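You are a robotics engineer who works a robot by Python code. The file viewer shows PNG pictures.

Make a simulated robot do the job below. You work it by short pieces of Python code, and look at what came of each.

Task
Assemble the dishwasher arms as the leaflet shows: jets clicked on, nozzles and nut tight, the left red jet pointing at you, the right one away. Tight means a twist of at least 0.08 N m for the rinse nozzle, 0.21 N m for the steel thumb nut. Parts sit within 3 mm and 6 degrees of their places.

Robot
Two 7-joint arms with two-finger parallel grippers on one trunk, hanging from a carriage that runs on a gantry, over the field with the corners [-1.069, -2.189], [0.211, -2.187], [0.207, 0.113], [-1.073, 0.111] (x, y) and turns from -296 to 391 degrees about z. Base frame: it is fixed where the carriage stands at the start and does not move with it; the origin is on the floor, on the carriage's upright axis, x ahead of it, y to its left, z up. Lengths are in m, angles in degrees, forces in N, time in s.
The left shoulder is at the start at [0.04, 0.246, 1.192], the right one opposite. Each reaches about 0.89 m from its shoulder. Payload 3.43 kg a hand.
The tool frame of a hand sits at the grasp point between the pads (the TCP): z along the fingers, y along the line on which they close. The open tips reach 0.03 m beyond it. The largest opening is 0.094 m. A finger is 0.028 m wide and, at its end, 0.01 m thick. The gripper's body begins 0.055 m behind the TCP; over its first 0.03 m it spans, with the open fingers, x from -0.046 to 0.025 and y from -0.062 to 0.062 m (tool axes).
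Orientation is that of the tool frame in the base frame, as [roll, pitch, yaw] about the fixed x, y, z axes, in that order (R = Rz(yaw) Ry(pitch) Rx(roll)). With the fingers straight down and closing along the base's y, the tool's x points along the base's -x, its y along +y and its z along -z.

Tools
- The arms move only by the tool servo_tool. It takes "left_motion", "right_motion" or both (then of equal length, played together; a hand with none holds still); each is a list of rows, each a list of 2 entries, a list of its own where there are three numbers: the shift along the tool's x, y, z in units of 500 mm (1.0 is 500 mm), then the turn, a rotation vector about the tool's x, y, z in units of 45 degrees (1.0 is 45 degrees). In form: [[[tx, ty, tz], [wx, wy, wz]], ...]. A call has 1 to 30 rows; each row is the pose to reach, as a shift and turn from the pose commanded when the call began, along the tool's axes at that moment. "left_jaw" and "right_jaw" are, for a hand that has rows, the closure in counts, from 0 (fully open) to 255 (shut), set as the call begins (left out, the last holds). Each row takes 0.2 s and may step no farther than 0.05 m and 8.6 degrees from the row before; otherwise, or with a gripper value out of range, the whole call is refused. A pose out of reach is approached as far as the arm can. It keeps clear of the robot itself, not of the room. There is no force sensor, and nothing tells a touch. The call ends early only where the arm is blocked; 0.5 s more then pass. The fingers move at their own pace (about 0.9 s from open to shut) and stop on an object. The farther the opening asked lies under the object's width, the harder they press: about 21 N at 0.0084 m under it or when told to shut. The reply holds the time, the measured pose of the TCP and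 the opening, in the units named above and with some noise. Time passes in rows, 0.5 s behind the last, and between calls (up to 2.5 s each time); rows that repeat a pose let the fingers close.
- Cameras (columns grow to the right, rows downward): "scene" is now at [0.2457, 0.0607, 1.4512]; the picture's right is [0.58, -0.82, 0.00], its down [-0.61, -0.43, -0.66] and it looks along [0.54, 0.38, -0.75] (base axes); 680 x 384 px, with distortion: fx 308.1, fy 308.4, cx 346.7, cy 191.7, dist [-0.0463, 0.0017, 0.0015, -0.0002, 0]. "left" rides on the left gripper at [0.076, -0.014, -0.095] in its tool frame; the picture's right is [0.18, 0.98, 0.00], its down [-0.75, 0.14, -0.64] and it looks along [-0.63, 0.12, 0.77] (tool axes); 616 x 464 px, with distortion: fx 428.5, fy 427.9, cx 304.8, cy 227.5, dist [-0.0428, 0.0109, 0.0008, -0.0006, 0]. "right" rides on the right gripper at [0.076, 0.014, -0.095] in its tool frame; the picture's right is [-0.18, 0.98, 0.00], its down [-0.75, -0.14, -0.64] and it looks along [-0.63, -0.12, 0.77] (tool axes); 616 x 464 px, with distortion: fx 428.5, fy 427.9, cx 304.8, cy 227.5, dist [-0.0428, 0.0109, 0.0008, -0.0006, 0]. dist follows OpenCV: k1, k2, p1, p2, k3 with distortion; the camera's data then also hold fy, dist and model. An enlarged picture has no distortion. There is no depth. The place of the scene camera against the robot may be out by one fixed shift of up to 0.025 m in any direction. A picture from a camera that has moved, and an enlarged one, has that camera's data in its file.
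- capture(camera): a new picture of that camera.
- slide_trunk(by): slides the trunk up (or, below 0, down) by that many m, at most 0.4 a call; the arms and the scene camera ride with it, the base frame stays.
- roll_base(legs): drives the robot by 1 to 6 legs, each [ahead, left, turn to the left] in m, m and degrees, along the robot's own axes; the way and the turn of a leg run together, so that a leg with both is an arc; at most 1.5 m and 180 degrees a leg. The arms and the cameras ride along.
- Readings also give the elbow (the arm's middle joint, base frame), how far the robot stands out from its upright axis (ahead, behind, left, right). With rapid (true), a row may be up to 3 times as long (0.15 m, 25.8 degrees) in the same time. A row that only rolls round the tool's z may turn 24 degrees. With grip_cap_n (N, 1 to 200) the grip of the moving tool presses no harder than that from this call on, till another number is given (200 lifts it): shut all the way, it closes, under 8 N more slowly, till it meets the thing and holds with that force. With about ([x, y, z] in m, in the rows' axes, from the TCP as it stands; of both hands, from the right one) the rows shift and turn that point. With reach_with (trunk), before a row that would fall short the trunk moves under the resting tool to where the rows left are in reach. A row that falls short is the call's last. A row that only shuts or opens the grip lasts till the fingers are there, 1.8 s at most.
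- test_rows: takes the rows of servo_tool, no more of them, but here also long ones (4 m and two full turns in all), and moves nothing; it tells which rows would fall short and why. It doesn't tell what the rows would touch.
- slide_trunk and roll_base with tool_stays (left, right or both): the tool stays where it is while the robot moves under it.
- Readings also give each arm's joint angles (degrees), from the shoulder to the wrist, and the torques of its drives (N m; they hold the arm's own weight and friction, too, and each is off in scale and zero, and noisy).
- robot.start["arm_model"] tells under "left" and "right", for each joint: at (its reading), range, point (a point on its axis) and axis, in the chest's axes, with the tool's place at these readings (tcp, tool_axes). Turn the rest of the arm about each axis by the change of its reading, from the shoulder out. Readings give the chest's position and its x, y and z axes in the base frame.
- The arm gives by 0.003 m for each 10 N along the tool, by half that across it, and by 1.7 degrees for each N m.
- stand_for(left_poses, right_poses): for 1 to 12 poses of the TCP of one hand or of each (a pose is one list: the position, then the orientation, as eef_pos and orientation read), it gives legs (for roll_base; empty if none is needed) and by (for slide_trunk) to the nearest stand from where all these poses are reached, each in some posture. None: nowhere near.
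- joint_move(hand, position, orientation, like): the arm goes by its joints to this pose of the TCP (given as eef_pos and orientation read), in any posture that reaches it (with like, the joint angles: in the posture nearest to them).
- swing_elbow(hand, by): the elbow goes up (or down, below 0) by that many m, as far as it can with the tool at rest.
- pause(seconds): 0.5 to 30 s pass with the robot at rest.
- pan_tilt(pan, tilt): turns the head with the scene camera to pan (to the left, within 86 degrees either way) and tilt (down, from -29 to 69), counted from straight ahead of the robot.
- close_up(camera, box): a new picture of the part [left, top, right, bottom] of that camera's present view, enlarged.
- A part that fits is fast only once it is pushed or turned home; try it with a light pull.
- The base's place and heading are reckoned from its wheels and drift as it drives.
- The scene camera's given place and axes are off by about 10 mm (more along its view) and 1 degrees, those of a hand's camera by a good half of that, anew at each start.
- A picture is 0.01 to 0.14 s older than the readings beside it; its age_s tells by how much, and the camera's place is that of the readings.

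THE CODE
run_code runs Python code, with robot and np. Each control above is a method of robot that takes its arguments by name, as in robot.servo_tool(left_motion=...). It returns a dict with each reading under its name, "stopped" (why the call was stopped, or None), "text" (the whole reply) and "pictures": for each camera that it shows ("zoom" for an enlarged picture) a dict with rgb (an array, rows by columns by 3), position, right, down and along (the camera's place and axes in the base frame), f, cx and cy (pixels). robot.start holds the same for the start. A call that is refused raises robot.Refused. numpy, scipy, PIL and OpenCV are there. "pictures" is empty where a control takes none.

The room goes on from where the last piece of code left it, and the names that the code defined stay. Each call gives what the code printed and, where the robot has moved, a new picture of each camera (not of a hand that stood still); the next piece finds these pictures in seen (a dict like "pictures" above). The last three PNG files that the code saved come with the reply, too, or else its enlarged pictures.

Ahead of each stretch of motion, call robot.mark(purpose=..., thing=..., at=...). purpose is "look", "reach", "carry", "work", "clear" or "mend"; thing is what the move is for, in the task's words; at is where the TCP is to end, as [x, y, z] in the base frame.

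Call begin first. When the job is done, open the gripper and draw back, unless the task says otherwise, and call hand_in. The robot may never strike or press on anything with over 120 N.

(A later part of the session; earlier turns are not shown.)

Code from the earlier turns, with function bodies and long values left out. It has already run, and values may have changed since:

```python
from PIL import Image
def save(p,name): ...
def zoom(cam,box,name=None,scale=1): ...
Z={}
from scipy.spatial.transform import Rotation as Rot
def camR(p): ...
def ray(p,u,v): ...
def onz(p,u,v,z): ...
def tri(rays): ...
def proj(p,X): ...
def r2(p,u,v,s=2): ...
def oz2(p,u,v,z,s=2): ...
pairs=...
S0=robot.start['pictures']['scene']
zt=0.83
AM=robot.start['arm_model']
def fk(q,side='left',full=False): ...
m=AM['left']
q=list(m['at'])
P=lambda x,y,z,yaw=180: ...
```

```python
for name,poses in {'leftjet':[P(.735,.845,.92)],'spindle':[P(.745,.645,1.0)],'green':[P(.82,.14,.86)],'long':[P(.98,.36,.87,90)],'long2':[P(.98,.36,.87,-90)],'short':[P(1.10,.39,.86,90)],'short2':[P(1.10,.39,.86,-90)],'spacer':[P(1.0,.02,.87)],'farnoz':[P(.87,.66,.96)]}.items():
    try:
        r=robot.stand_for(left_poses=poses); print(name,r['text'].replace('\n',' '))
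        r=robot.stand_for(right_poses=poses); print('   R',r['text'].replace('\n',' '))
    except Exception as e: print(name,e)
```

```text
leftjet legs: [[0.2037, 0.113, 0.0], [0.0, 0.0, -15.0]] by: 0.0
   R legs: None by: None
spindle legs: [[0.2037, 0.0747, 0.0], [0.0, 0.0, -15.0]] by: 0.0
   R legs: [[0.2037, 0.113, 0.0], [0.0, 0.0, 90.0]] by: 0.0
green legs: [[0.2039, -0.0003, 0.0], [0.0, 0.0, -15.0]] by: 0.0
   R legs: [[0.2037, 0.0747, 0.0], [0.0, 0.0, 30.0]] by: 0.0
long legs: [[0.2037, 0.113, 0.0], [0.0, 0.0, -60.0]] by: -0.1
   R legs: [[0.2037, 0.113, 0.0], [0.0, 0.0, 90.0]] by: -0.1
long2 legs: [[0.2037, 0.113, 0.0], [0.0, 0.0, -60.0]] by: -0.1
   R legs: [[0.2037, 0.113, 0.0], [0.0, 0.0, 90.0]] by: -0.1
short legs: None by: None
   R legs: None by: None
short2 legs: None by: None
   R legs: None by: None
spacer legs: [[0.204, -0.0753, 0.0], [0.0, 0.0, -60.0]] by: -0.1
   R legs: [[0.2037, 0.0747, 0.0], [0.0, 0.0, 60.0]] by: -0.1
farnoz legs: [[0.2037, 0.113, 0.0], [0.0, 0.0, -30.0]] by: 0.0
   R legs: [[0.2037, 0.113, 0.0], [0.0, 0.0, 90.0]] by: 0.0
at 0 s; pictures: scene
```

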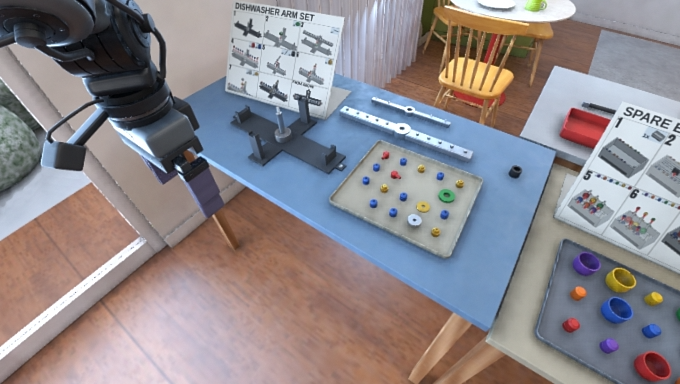

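```python
from scipy.optimize import least_squares
RNG=np.array(AM['left']['range'])
def Rz(a): return Rot.from_euler('z',a,degrees=True).as_matrix()
def Rdown(yaw): return Rot.from_euler('xyz',[180,0,yaw],degrees=True).as_matrix()
AX0=np.array([[0,-1,0],[1,0,0],[0,0,1],[0,-1,0],[1,0,0],[0,-1,0],[0,0,1.]])
def rr(i,q): return Rot.from_rotvec(AX0[i]*np.radians(q)).as_matrix()
SH=np.array([.04,.2462,0]);U=np.array([.0313,0,-.3388]);F=np.array([-.0313,0,-.2831]);W=np.array([0,0,-.0781]);RT=np.diag([-1,1,-1.])
def fk2(q):
    R=rr(0,q[0])@rr(1,q[1])@rr(2,q[2]);e=SH+R@U;R=R@rr(3,q[3]);w=e+R@F;R=R@rr(4,q[4]);w=w+R@W;R=R@rr(5,q[5])@rr(6,q[6])
    return w+R@np.array([0,0,-.19]),R@RT,e
print(fk2(AM['left']['at']))
def ik(Pw,Rw,h,zc,q0,bx=.204,by=.11):
    Pc=Rz(-h)@(np.array(Pw)-[bx,by,zc]);Rc=Rz(-h)@Rw
    mid=RNG.mean(1);half=(RNG[:,1]-RNG[:,0])/2
    def f(q):
        P_,R_,e=fk2(q); 
        return np.r_[(P_-Pc)*1000,Rot.from_matrix(R_@Rc.T).as_rotvec()*300,0.3*((q-mid)/half)[:6]**4]
    lo=RNG[:,0].copy();hi=RNG[:,1].copy();lo[6]=-500;hi[6]=500
    s=least_squares(f,np.clip(q0,lo+.1,hi-.1),bounds=(lo,hi),max_nfev=60)
    e=Rz(h)@fk2(s.x)[2]+[bx,by,zc]
    return s.x,np.linalg.norm(s.fun[:6]),e
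q0=np.array(AM['left']['at'])
for h,zc in [(-20,1.19),(-20,1.14),(-30,1.14),(-40,1.14),(-60,1.12)]:
    print('h',h,'zc',zc)
    for n,Pw in {'ljet':(.735,.845,.92),'spin':(.745,.645,.92),'spinhi':(.745,.645,1.02),'farnoz':(.87,.66,.97),'nearnoz':(.62,.65,.97),'rjet':(.76,.45,.92),'green':(.82,.14,.86),'near':(.69,.11,.86),'red':(.85,.34,.86),'long':(.98,.36,.87),'spacer':(1.0,.02,.87)}.items():
        q,e,el=ik(Pw,Rdown(180),h,zc,q0); print('  ',n,np.round(q),round(e,1),el)
```

```text
(array([ 0.35  ,  0.4036, -0.0465]), array([[-1.    , -0.0009,  0.0003],
       [-0.0009,  1.    ,  0.0002],
       [-0.0003,  0.0002, -1.    ]]), array([0.0741, 0.513 , 0.2084]))
h -20 zc 1.19
   ljet [-45. 112. -27.  43. -31.  59. 103.] 0.0 [0.5282 0.5945 1.25  ]
   spin [ -5. 109. -23.  85. -64.  22. 107.] 0.0 [0.4719 0.619  1.2876]
   spinhi [ -5. 126. -28.  88. -58.  37. 111.] 0.0 [0.4628 0.5794 1.3733]
   farnoz [-50. 130. -10.  54. -39.  56. 119.] 0.0 [0.5875 0.5136 1.3027]
   nearnoz [ 32. 126. -58. 109. -62.  21. 109.] 0.0 [0.3501 0.6285 1.3471]
   rjet [-30. 119.   6. 105. -58.  17. 139.] 0.0 [0.5294 0.568  1.3187]
   green [-66. 147.  42.  94. -50.  16. 169.] 43.0 [0.6455 0.389  1.2889]
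   near [-66. 147.  48. 113. -53.   7. 186.] 30.8 [0.6451 0.3872 1.2915]
   red [-62. 138.  25.  85. -46.  24. 151.] 0.0 [0.6281 0.4488 1.2885]
   long [-66. 147.  14.  63. -31.  40. 152.] 44.4 [0.6458 0.4009 1.2795]
   spacer [-66. 147.  44.  81. -41.  18. 164.] 192.5 [0.6453 0.3882 1.29  ]
h -20 zc 1.14
   ljet [-39. 114. -29.  42. -41.  62.  95.] 0.0 [0.5274 0.5896 1.2208]
   spin [ -6. 120. -27.  88. -57.  31. 111.] 0.0 [0.4703 0.5955 1.2921]
   spinhi [ -4. 131. -27.  86. -61.  43. 108.] 0.0 [0.4565 0.5641 1.3469]
   farnoz [-47. 132. -10.  51. -48.  59. 112.] 0.0 [0.5845 0.5066 1.2696]
   nearnoz [ 28. 132. -52. 110. -62.  28. 109.] 0.0 [0.3423 0.609  1.3306]
   rjet [-21. 123.   2. 106. -60.  23. 140.] 0.0 [0.5137 0.5611 1.3012]
   green [-66. 147.  49.  91. -60.  19. 166.] 25.2 [0.6449 0.3867 1.2422]
   near [-66. 147.  56. 112. -63.  11. 186.] 11.6 [0.6442 0.3849 1.2454]
   red [-56. 136.  26.  87. -53.  26. 148.] 0.0 [0.6151 0.4599 1.2609]
   long [-66. 147.  20.  57. -44.  44. 142.] 29.8 [0.646  0.3977 1.2312]
   spacer [-66. 147.  50.  79. -47.  20. 162.] 178.7 [0.6449 0.3866 1.2423]
h -30 zc 1.14
   ljet [-12. 105. -53.  33. -57.  61.  77.] 0.0 [0.5556 0.577  1.1968]
   spin [ 29. 120. -58.  90. -65.  26. 104.] 0.0 [0.4684 0.5968 1.2749]
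   spinhi [ 16. 133. -50.  89. -62.  41. 105.] 0.0 [0.462  0.5519 1.3495]
   farnoz [-27. 120. -22.  54. -61.  52.  99.] 0.0 [0.596 0.513 1.27 ]
   nearnoz [ 43. 140. -70. 110. -65.  27. 103.] 0.0 [0.3446 0.5894 1.3232]
   rjet [  9. 119. -29. 112. -62.  20. 137.] 0.0 [0.5146 0.5642 1.2958]
   green [-58. 141.  36.  96. -55.  20. 172.] 0.0 [0.6749 0.3544 1.2628]
   near [-56. 140.  42. 120. -56.  11. 193.] 0.0 [0.6696 0.3565 1.2746]
   red [-40. 124.  10.  96. -53.  22. 149.] 0.0 [0.6288 0.4692 1.27  ]
   long [-61. 139.   9.  59. -40.  47. 144.] 0.0 [0.6808 0.3712 1.2367]
   spacer [-66. 147.  42.  70. -50.  26. 162.] 109.5 [0.6873 0.3081 1.2389]
h -40 zc 1.14
   ljet [  33.  108. -105.   34.  -46.   65.   82.] 0.0 [0.5698 0.5575 1.1989]
   spin [ 41. 130. -79.  91. -60.  28. 102.] 0.0 [0.4783 0.5665 1.2893]
   spinhi [ 30. 138. -69.  89. -62.  41. 100.] 0.0 [0.4701 0.5308 1.348 ]
   farnoz [  3. 116. -50.  54. -66.  48.  92.] 0.0 [0.6056 0.5055 1.268 ]
   nearnoz [ 66. 147. -78. 105. -84.  19.  91.] 3.4 [0.3422 0.5898 1.253 ]
   rjet [ 35. 126. -58. 116. -63.  19. 133.] 0.0 [0.5099 0.5517 1.2959]
   green [-45. 129.  21. 106. -53.  17. 174.] 0.0 [0.6936 0.3556 1.2761]
   near [-43. 131.  26. 129. -53.   8. 196.] 0.0 [0.6889 0.3457 1.2912]
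   red [-11. 115. -19. 102. -55.  18. 146.] 0.0 [0.6342 0.4761 1.2673]
   long [-47. 124.   1.  67. -49.  39. 137.] 0.0 [0.6953 0.387  1.2461]
   spacer [-66. 147.  30.  62. -49.  37. 164.] 46.2 [0.7164 0.2254 1.2341]
h -60 zc 1.12
   ljet [  64.  128. -147.   32.  -31.   68.   88.] 26.7 [0.5828 0.4995 1.1829]
   spin [  33.  145. -117.   88.  -22.   45.  112.] 0.0 [0.5497 0.4412 1.3302]
   spinhi [ 52. 147. -89.  68. -84.  37.  73.] 11.8 [0.5144 0.4863 1.2842]
   farnoz [  39.  124. -102.   46.  -62.   58.   84.] 0.0 [0.6411 0.4407 1.2446]
   nearnoz [   8.  141. -147.  100.   37.   42.  130.] 0.0 [0.6029 0.3667 1.365 ]
   rjet [ 71. 147. -81. 112. -84.  14. 116.] 8.3 [0.4935 0.5218 1.2097]
   green [ 18. 116. -39. 119. -61.  12. 170.] 0.0 [0.6994 0.3703 1.2522]
   near [ 28. 110. -38. 143. -71.   4. 193.] 0.0 [0.7077 0.3809 1.2165]
   red [ 43. 129. -77. 109. -56.  18. 138.] 0.0 [0.6175 0.448  1.2648]
   long [ 31. 112. -63.  72. -67.  27. 121.] 0.0 [0.6981 0.3955 1.2142]
   spacer [-48. 129.   5.  69. -49.  40. 164.] 0.0 [0.7542 0.1716 1.2407]
at 0 s; pictures: none, as the robot has not moved
```

```python
def arc(dx,dy,th):
    t=np.radians(th); V=np.array([[np.sin(t),-(1-np.cos(t))],[1-np.cos(t),np.sin(t)]])/t
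    v=np.linalg.solve(V,[dx,dy]); return [float(v[0]),float(v[1]),float(th)]
leg=arc(0.202,0.110,-35); print(leg)
robot.mark(purpose='reach',thing='green ring on the tray',at=[0.72,0.24,1.145])
r=robot.roll_base(legs=[leg]); print(r['text'])
r=robot.pan_tilt(pan=75,tilt=50); print(r['text']); last=r
```

```text
[0.16208153035484146, 0.16825532485072506, -35.0]
time: 2.3
left_eef_pos: [0.7209, 0.2394, 1.1447]
left_orientation: [-180.0, 0.1, 144.7]
left_finger_gap: 0.0941
left_joint angles: [-1.3, 126.3, 19.8, 120.9, -83.5, 39.6, 130.2]
left_joint torques: [9.21, 10.45, 6.36, -4.99, -0.09, 0.14, -0.12]
left_elbow: [0.5584, 0.4882, 1.401]
right_eef_pos: [0.3698, -0.5481, 1.1869]
right_orientation: [-180.0, 0.0, 144.7]
right_finger_gap: 0.0944
right_joint angles: [135.6, -4.2, 118.4, 73.4, 83.7, 49.8, -150.2]
right_joint torques: [24.59, -2.55, -8.34, -5.57, -0.04, 0.11, -0.08]
right_elbow: [0.2932, -0.2575, 1.426]
trunk travel left (down, up): [-0.425, 0.356]
robot x, y, heading: [0.2037, 0.1117, -35.2]
stands out: [0.572, 0.094, 0.598, 0.531]
chest position: [0.2001, 0.1108, 1.1919]
chest axes: [[0.8161, -0.5779, 0.0001], [0.5779, 0.8161, 0.0001], [-0.0002, -0.0001, 1.0]]
head pan, tilt: [35.3, 48.4]
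time: 3.8
left_eef_pos: [0.7211, 0.2393, 1.1446]
left_orientation: [-180.0, 0.1, 144.7]
left_finger_gap: 0.0941
left_joint angles: [-1.3, 126.3, 19.8, 120.9, -83.5, 39.6, 130.2]
left_joint torques: [9.18, 10.7, 7.2, -4.64, -0.05, 0.16, -0.05]
left_elbow: [0.5568, 0.4872, 1.4026]
right_eef_pos: [0.3697, -0.548, 1.1869]
right_orientation: [-180.0, 0.0, 144.7]
right_finger_gap: 0.0944
right_joint angles: [135.5, -4.2, 118.3, 73.4, 83.7, 49.8, -150.2]
right_joint torques: [24.93, -2.05, -7.99, -4.58, 0.09, 0.1, -0.09]
right_elbow: [0.2932, -0.2575, 1.426]
trunk travel left (down, up): [-0.425, 0.356]
robot x, y, heading: [0.204, 0.1118, -35.2]
stands out: [0.572, 0.094, 0.598, 0.531]
chest position: [0.2003, 0.1109, 1.1919]
chest axes: [[0.8158, -0.5783, 0.0], [0.5783, 0.8158, 0.0], [0.0, 0.0, 1.0]]
head pan, tilt: [75.0, 50.0]
at 4 s; pictures: scene, right, left
```

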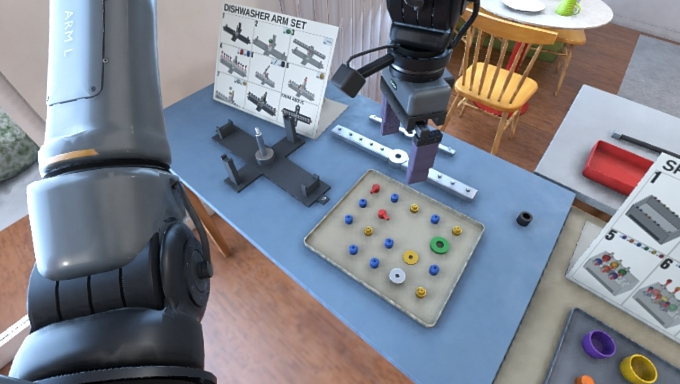

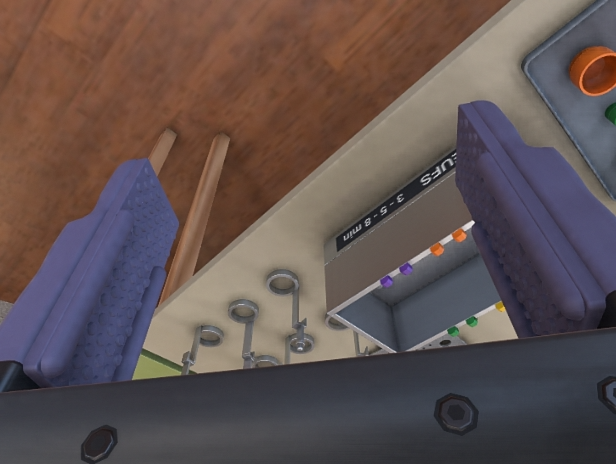

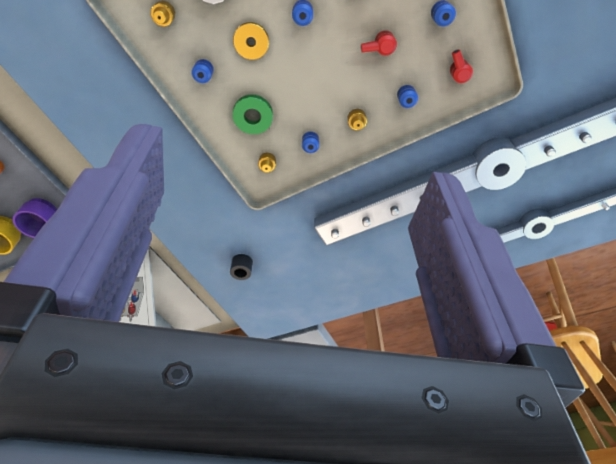

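```python
Z['l3']=zoom('left',[140,0,340,180],'a.png',2)
Z['l4']=zoom('left',[320,0,560,200],'b.png',2)
Z['s2']=zoom('scene',[200,105,340,215],'c.png',2)
print(seen['scene']['position'],seen['left']['position'])
```

```text
[0.4115 0.0858 1.4484] [0.6496 0.271  1.2407]
at 4 s; pictures: a.png, b.png, c.png
```

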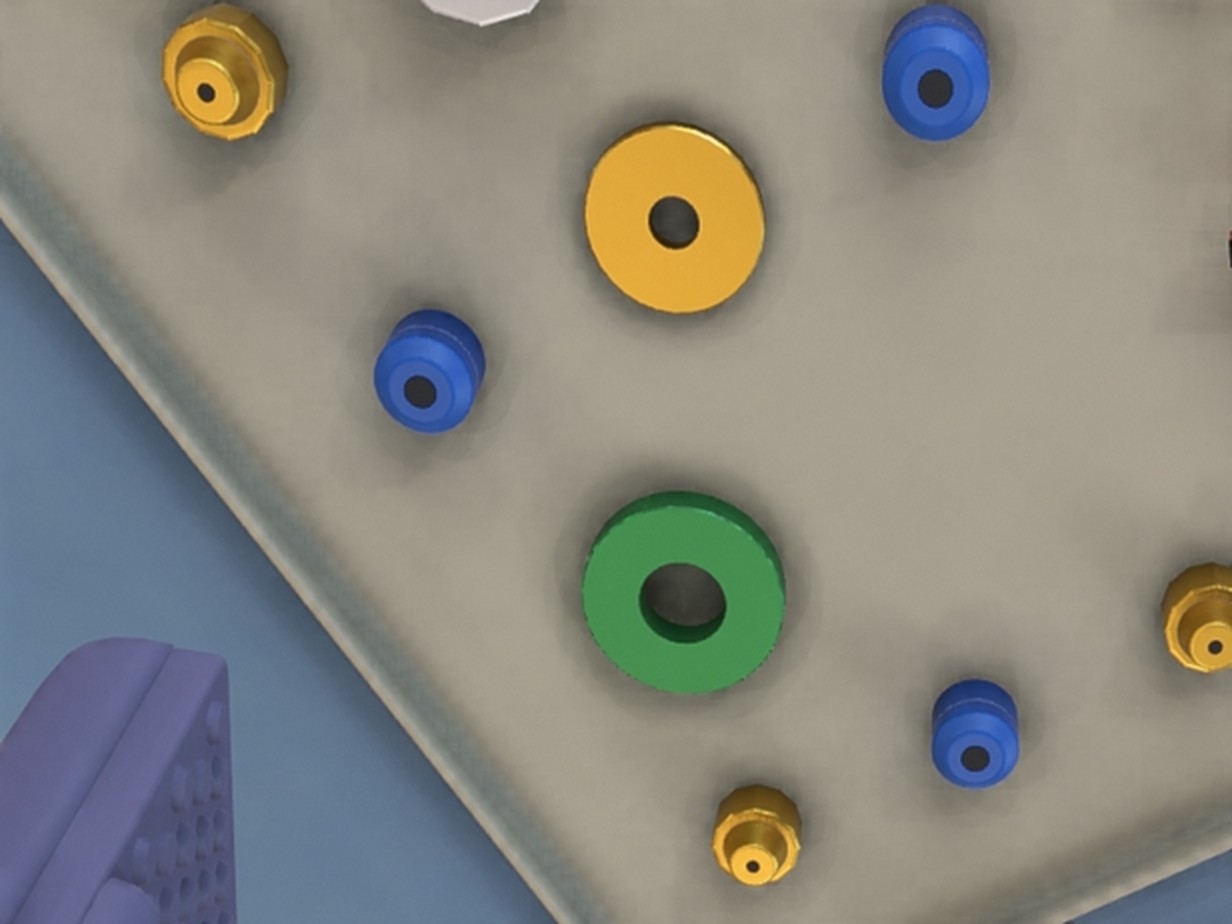

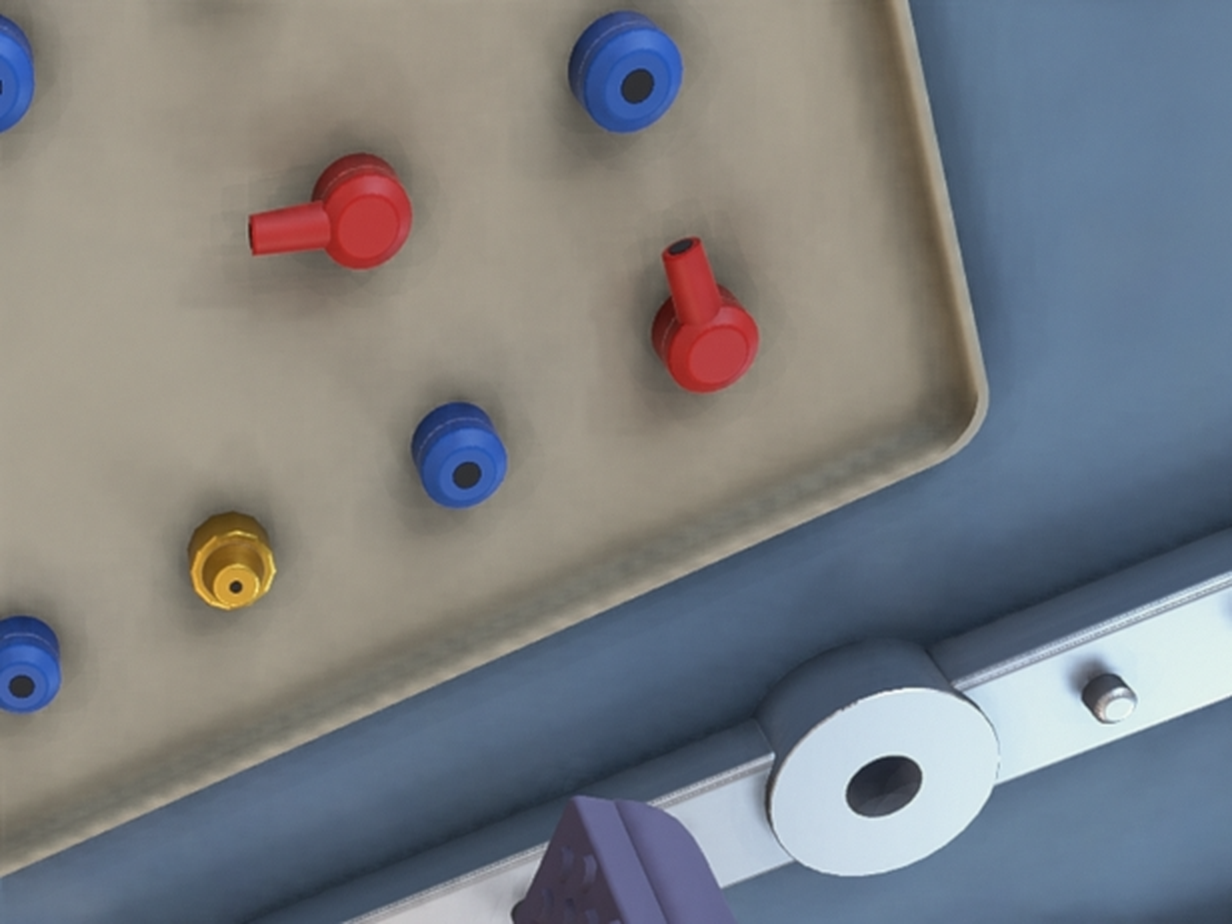

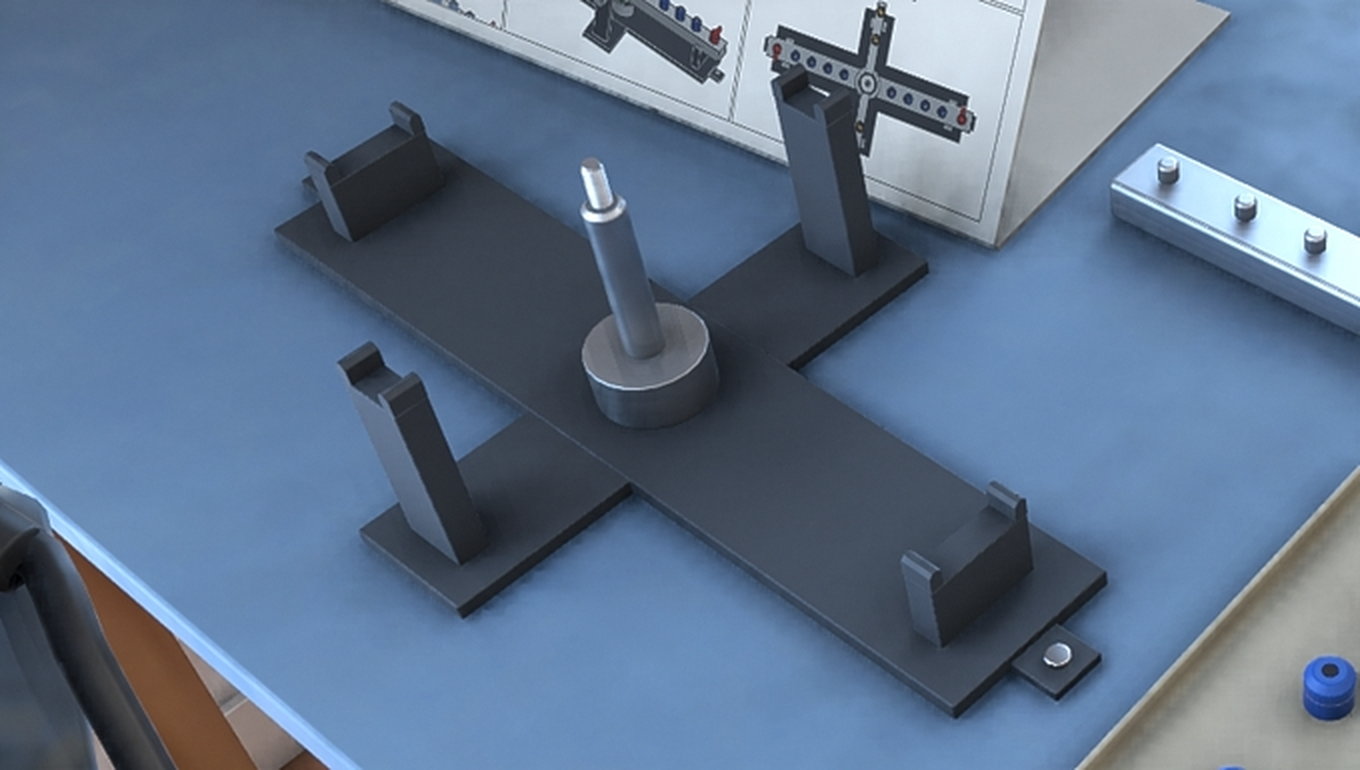

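```python
Z['t3']=zoom('scene',[320,175,490,305],'a.png',2)
Z['t4']=zoom('scene',[325,110,545,235],'b.png',2)
zoom('scene',[215,72,328,136],'c.png',2)
Z['l5']=zoom('left',[456,100,616,260]); Z['l6']=zoom('left',[200,170,420,300])
```

```text
at 4 s; pictures: a.png, b.png, c.png
```

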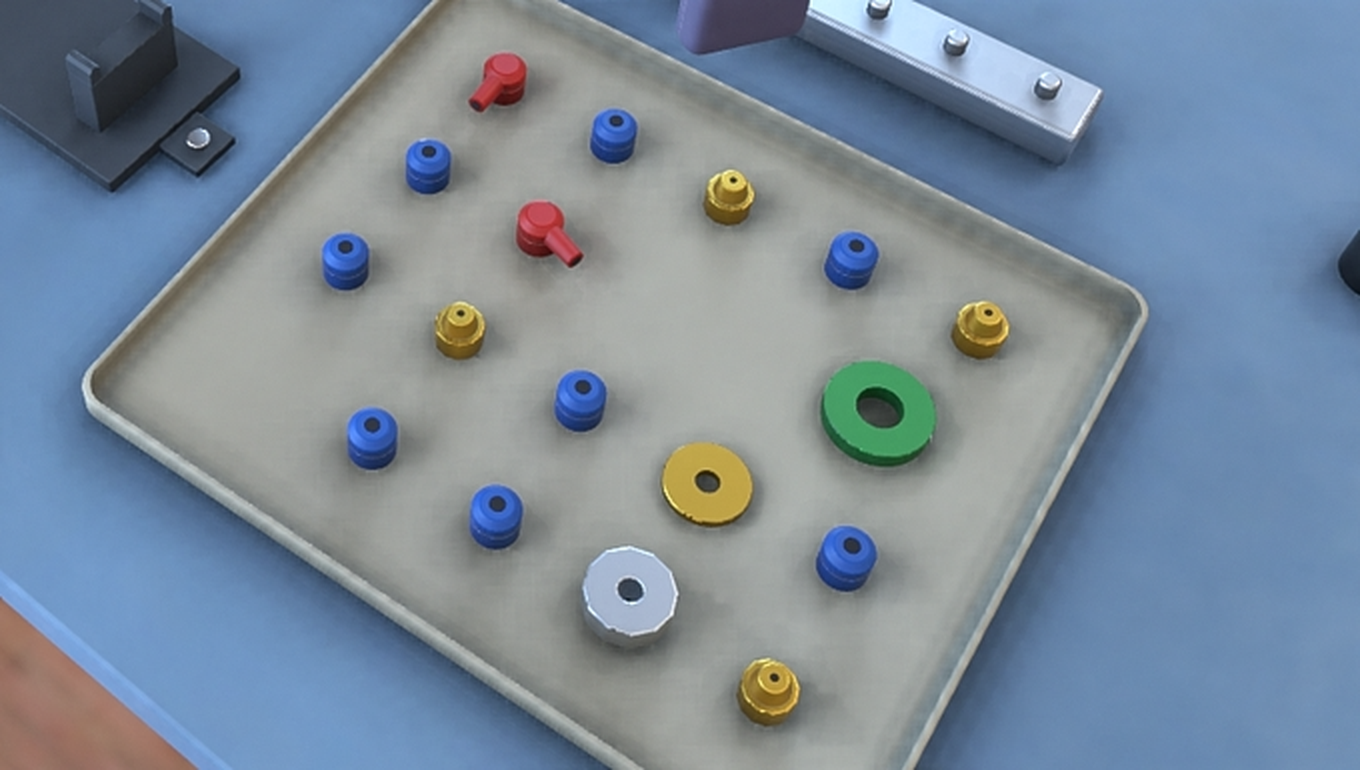

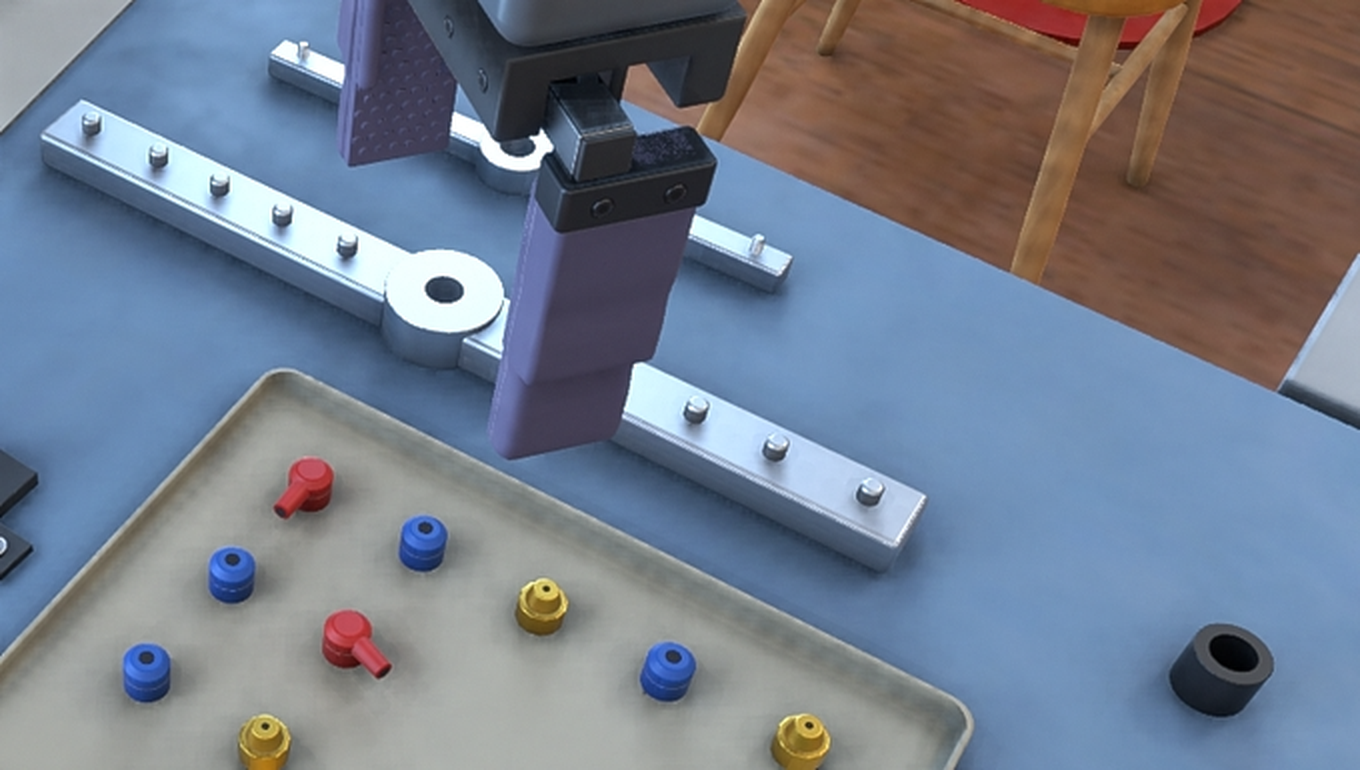

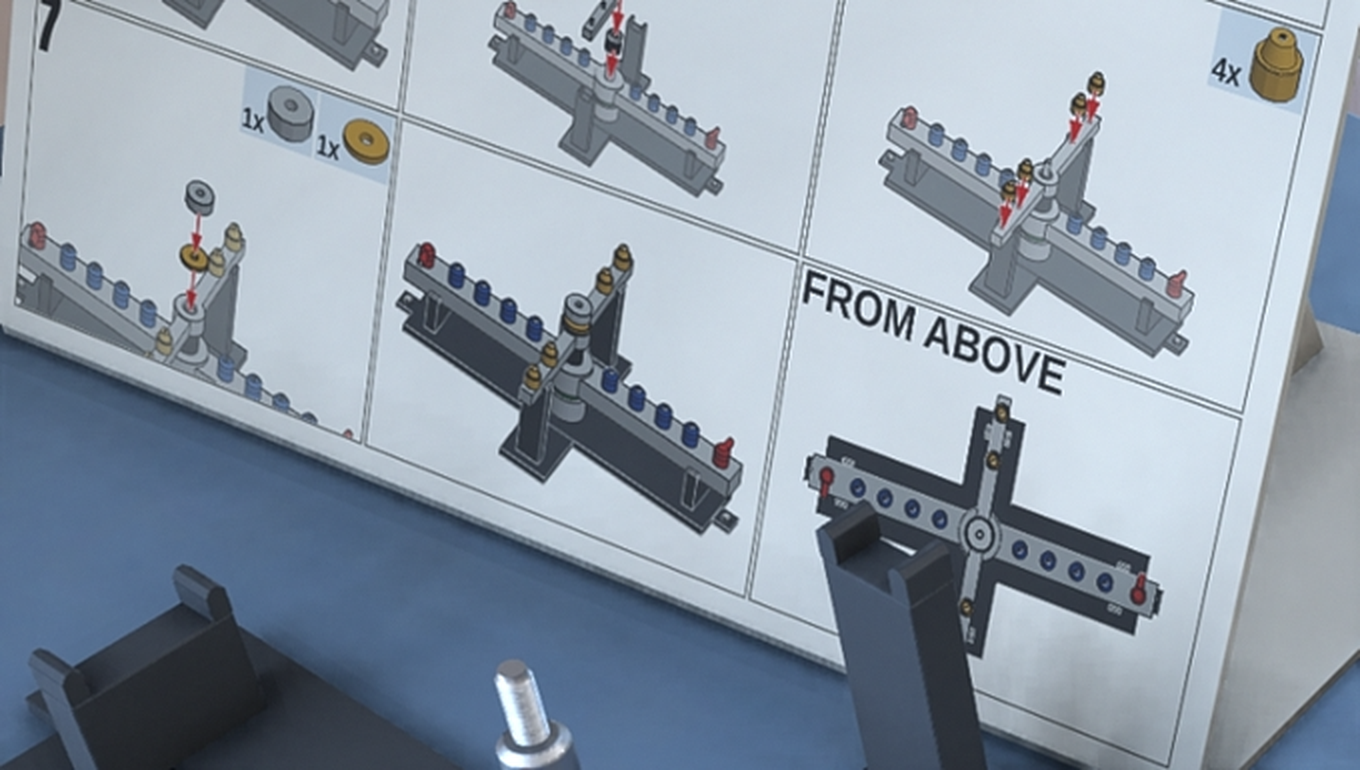

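```python
def show(p,name,s=2):
    im=Image.fromarray(p['rgb'].astype(np.uint8)); im.resize((int(im.width*s),int(im.height*s)),Image.LANCZOS).save(name)
show(Z['l5'],'a.png');show(Z['l6'],'b.png')
```

```text
at 4 s; pictures: a.png, b.png
```

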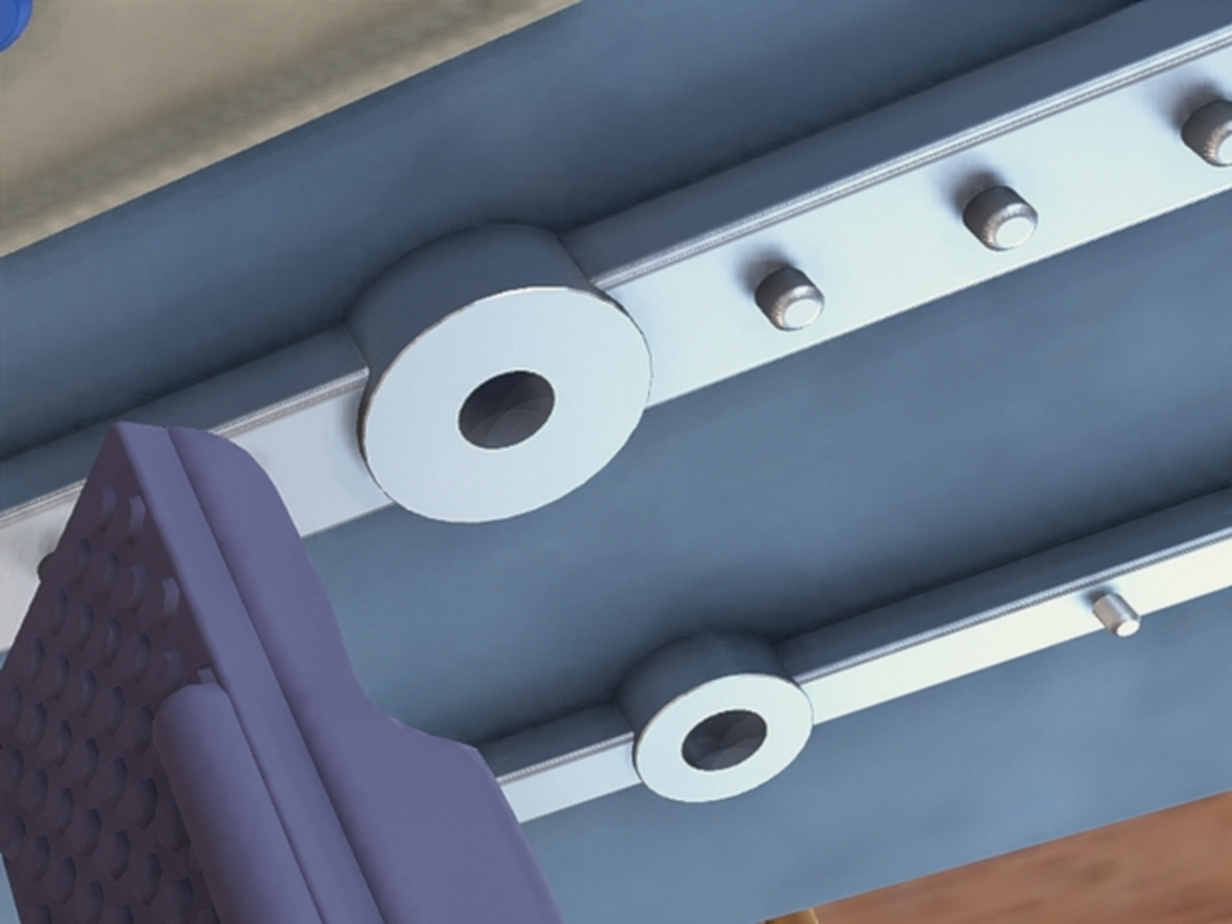

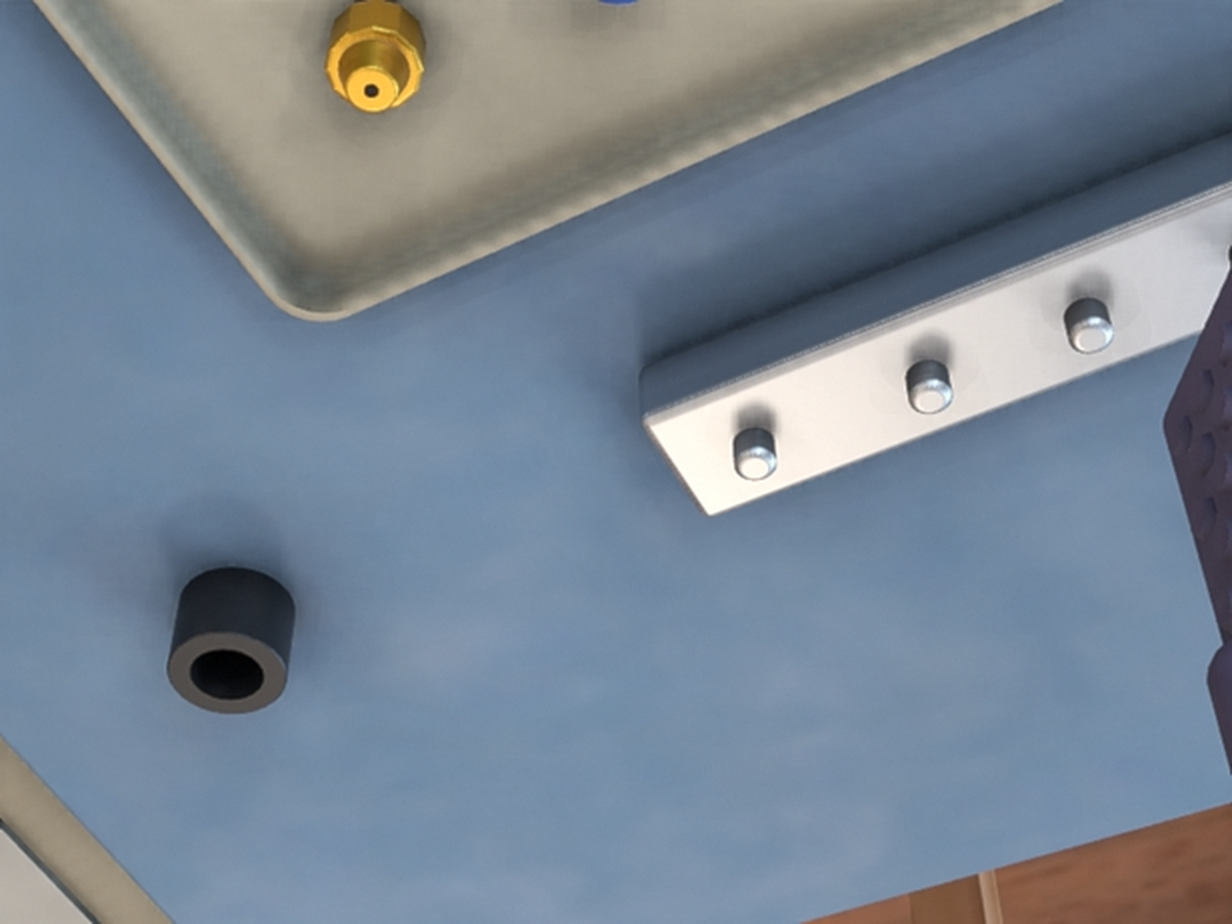

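```python
Z['f1']=zoom('left',[80,115,240,235],'a.png',2); Z['f2']=zoom('left',[360,160,520,280],'b.png',2)
Z['f3']=zoom('scene',[350,105,490,190],'c.png',2)
T=np.array(last['left_eef_pos']);Rt=Rot.from_euler('xyz',last['left_orientation'],degrees=True).as_matrix()
for sx in (1,-1):
  for sy in (-1,1):
    X=T+Rt@[sx*.014,sy*.047,.03]; print(sx,sy,proj(Z['f1' if sy<0 else 'f2'],X)*2,proj(Z['f3'],X)*2)
```

```text
1 -1 [675.6945 -70.114 ] [505.6514 753.1945]
1 1 [701.898  -45.6904] [314.4943 374.111 ]
-1 -1 [687.259  495.7203] [667.5359 719.1163]
-1 1 [475.5292 440.9567] [459.3452 347.4672]
at 4 s; pictures: a.png, b.png, c.png
```

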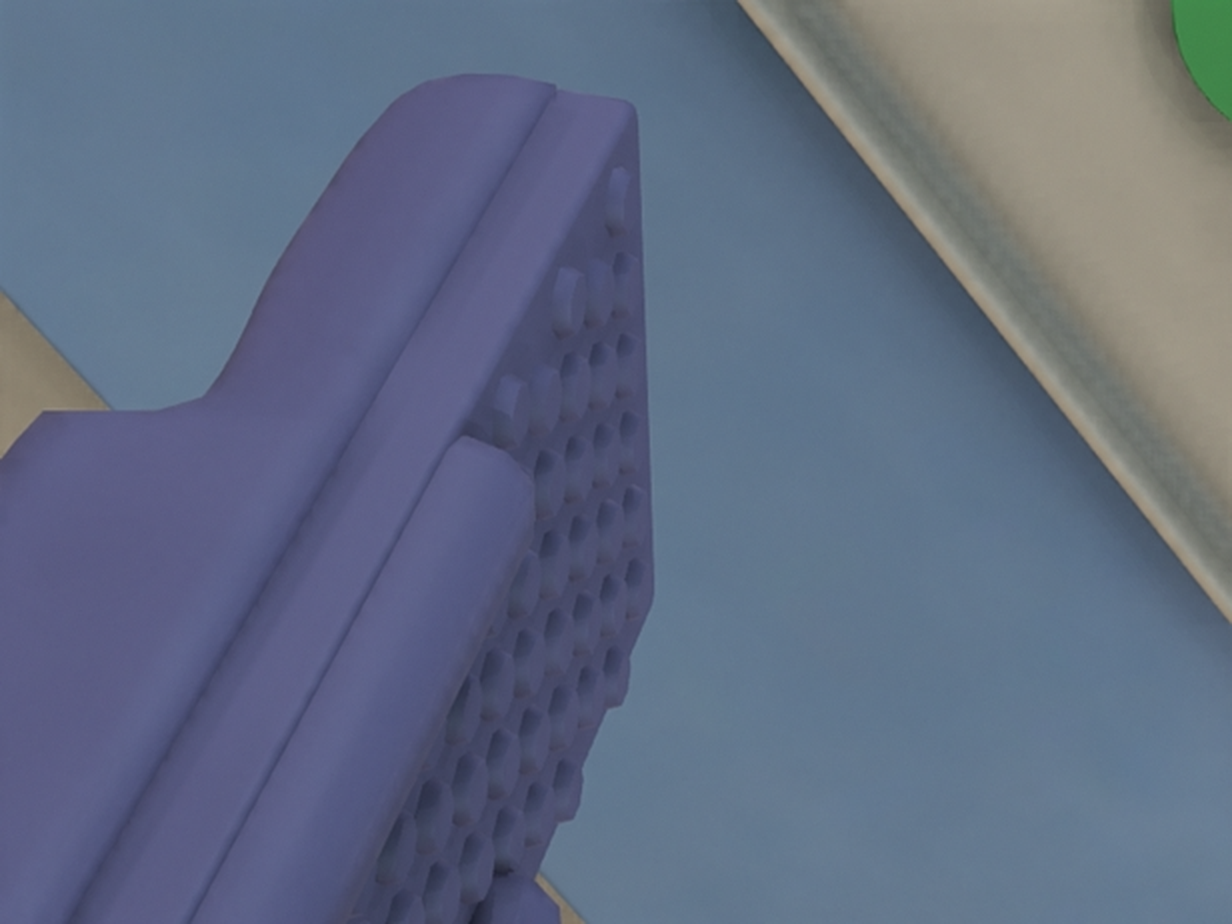

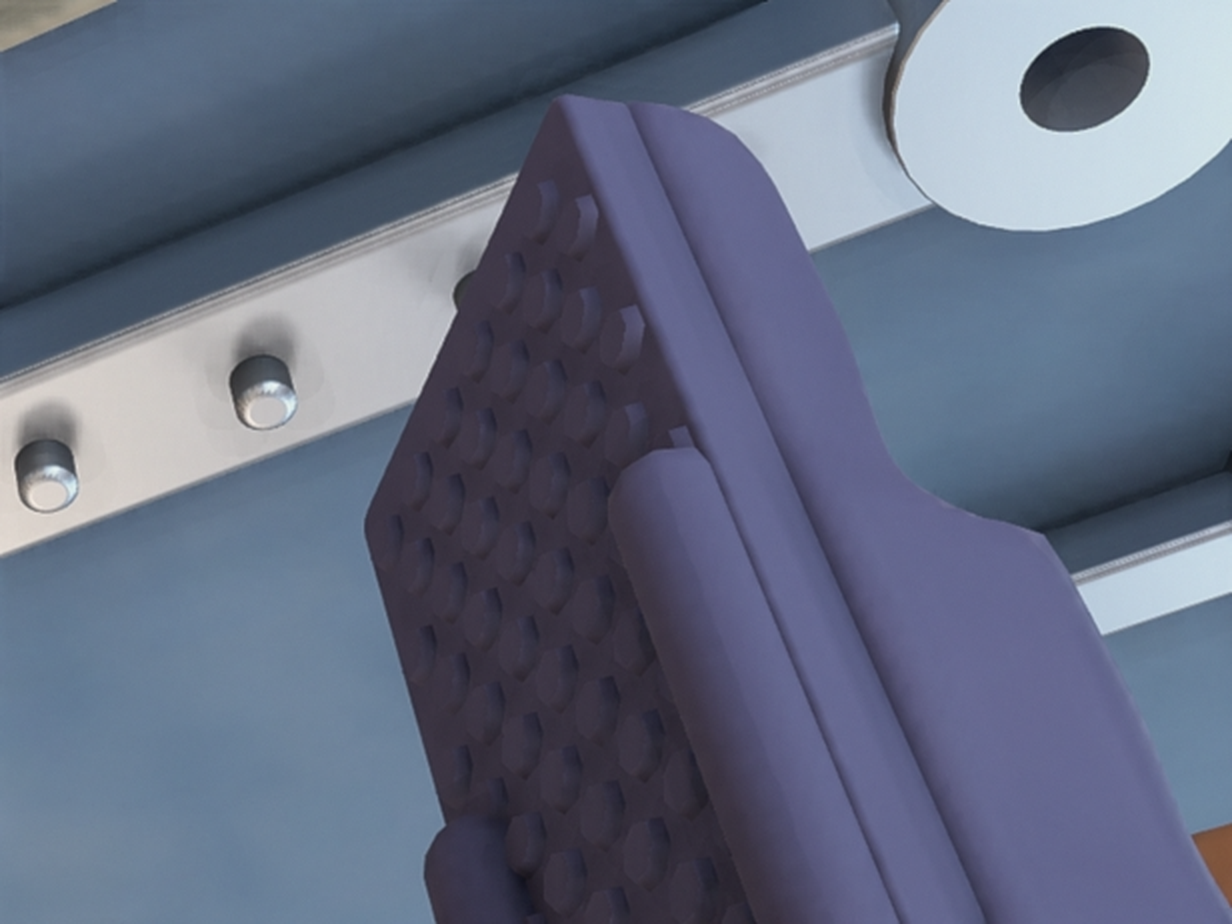

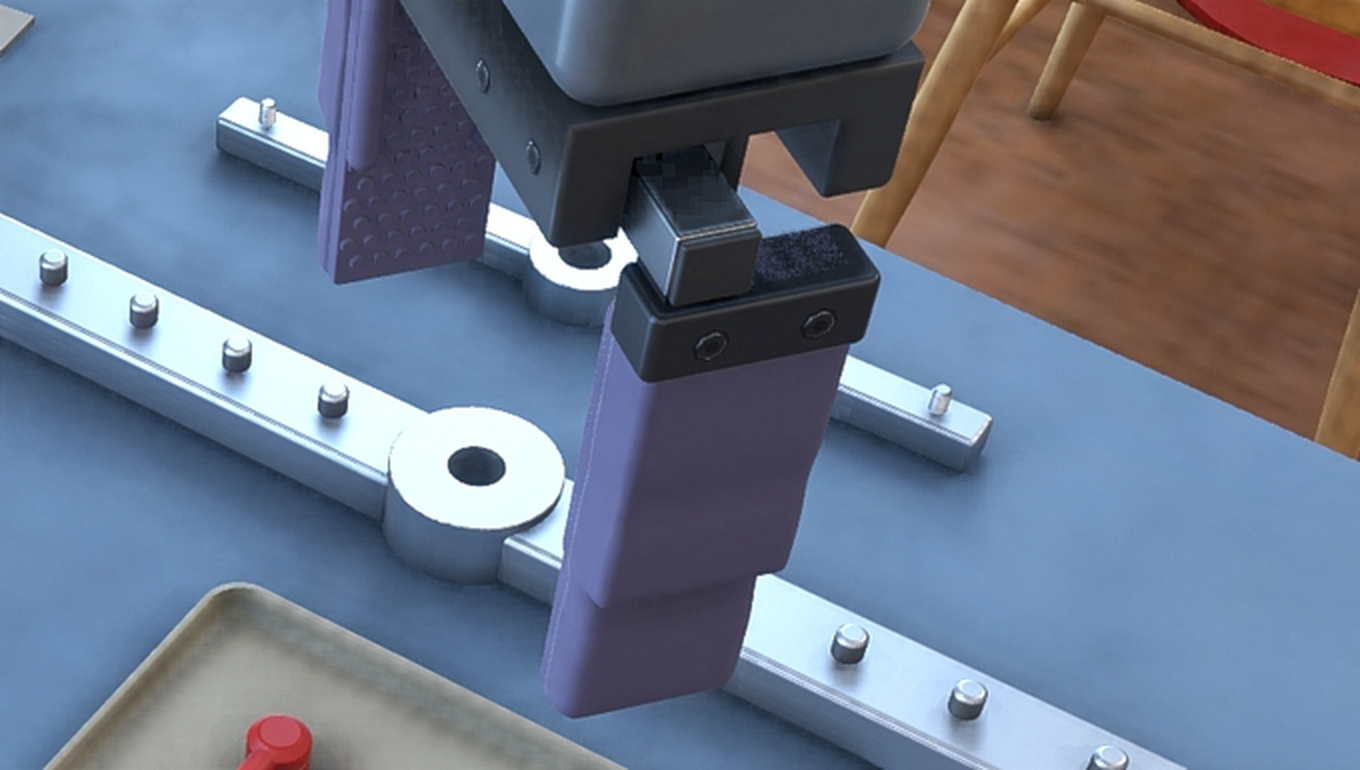

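```python
VIEWS={};OBS=[];LM0={}
def addview(vid,cam,p,stand,rd=None):
    VIEWS[vid]=dict(cam=cam,pos=np.array(p['position'],float),R=camR(p),stand=stand,rd=rd)
def nrm(p,u,v,s=2):
    return np.array([((u+.5)/s-.5-p['cx'])/p['f'],((v+.5)/s-.5-p['cy'])/p['f']])
def addobs(vid,p,d,s=2,sig=0.7):
    for k,(u,v) in d.items(): OBS.append((vid,k,nrm(p,u,v,s),sig/p['f']))
addview('s0','scene',Z['t1'],0);addview('l0','left',Z['l1'],0);addview('s1','scene',Z['t3'],1);addview('l1','left',Z['l3'],1)
addobs('s0',Z['t1'],dict(B2=(132,520),B3=(257,361),B4=(582,295),B5=(1029,466),B6=(584,713),N1=(353,611),N2=(801,376),N3=(1271,555),RA=(372,216),RB=(470,448),G=(1100,721)))
addobs('s0',Z['t2'],dict(B1=(224,253),B7=(462,361),B8=(1086,385),N4=(980,591),W=(818,316),NUT=(712,478)))
addobs('s0',Z['s'],dict(SC=(1124,643),c1=(1013,702),c2=(1165,556),c3=(597,495),ST=(553,109),c4=(419,633),c5=(287,562),c6=(907,250),c7=(125,252),SB=(602,341)),sig=1)
addobs('s0',Z['sp'],dict(SP=(673,353)))
addobs('l0',Z['l1'],dict(B1=(202,173),N1=(231,406),B2=(535,426),B3=(543,625),RB=(259,601),SC=(1025,464)))
addobs('l0',Z['l2'],dict(c1=(110,193),c2=(55,433),c3=(915,290)),sig=1.2)
addobs('s1',Z['t3'],dict(B1=(372,425),B2=(346,247),B3=(429,151),B4=(616,121),B5=(856,246),B6=(583,387),B7=(497,504),B8=(851,545),N1=(461,314),N2=(733,181),N3=(988,313),N4=(774,678),RA=(506,65),RB=(540,215),G=(880,406),W=(707,481),NUT=(630,590),SC=(198,138)),sig=.5)
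addobs('s1',Z['s2'],dict(c1=(953,706),c2=(1106,572),c3=(631,482),ST=(591,163),c4=(461,605),c5=(359,528),c6=(929,261),c7=(274,230),SB=(645,346)),sig=1)
addobs('s1',Z['t4'],dict(SP=(1234,653),LH=(443,289)),sig=.5)
addobs('s1',Z['f3'],dict(SH=(582,253)),sig=1.5)
addobs('l1',Z['l3'],dict(N4=(206,92),B6=(935,89),W=(674,222),B8=(420,392),G=(683,603),B5=(975,758),N3=(752,866),N2=(1215,647)))
addobs('l1',Z['l4'],dict(B3=(637,86),B4=(467,475),RB=(361,225),RA=(717,354)))
addobs('l1',Z['l5'],dict(LH=(506,409),SH=(724,740)))
addobs('l1',Z['l6'],dict(SP=(227,673)))
# finger corners
FOBS=[((1,-1),nrm(Z['f1'],638,100)),((-1,-1),nrm(Z['f1'],655,598)),((1,1),nrm(Z['f2'],558,93)),((-1,1),nrm(Z['f2'],364,518))]
FS=[((1,1),nrm(Z['f3'],337,285)),((-1,1),nrm(Z['f3'],484,258))]
# nominal mount of the left camera in the tool frame
RM=Rt.T@camR(Z['l3']); PM=Rt.T@(Z['l3']['position']-T); print(RM,PM)
R0=Rot.from_euler('xyz',robot.start['left_orientation'],degrees=True).as_matrix(); print(R0.T@camR(Z['l1']),R0.T@(Z['l1']['position']-np.array(robot.start['left_eef_pos'])))
```

```text
[[ 0.1844 -0.7542 -0.6302]
 [ 0.9829  0.1403  0.1196]
 [-0.0018 -0.6415  0.7671]] [ 0.0765 -0.0154 -0.0962]
[[ 0.1843 -0.7521 -0.6328]
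 [ 0.9829  0.142   0.1175]
 [ 0.0015 -0.6436  0.7654]] [ 0.0767 -0.0143 -0.0947]
at 4 s; pictures: none, as the robot has not moved
```

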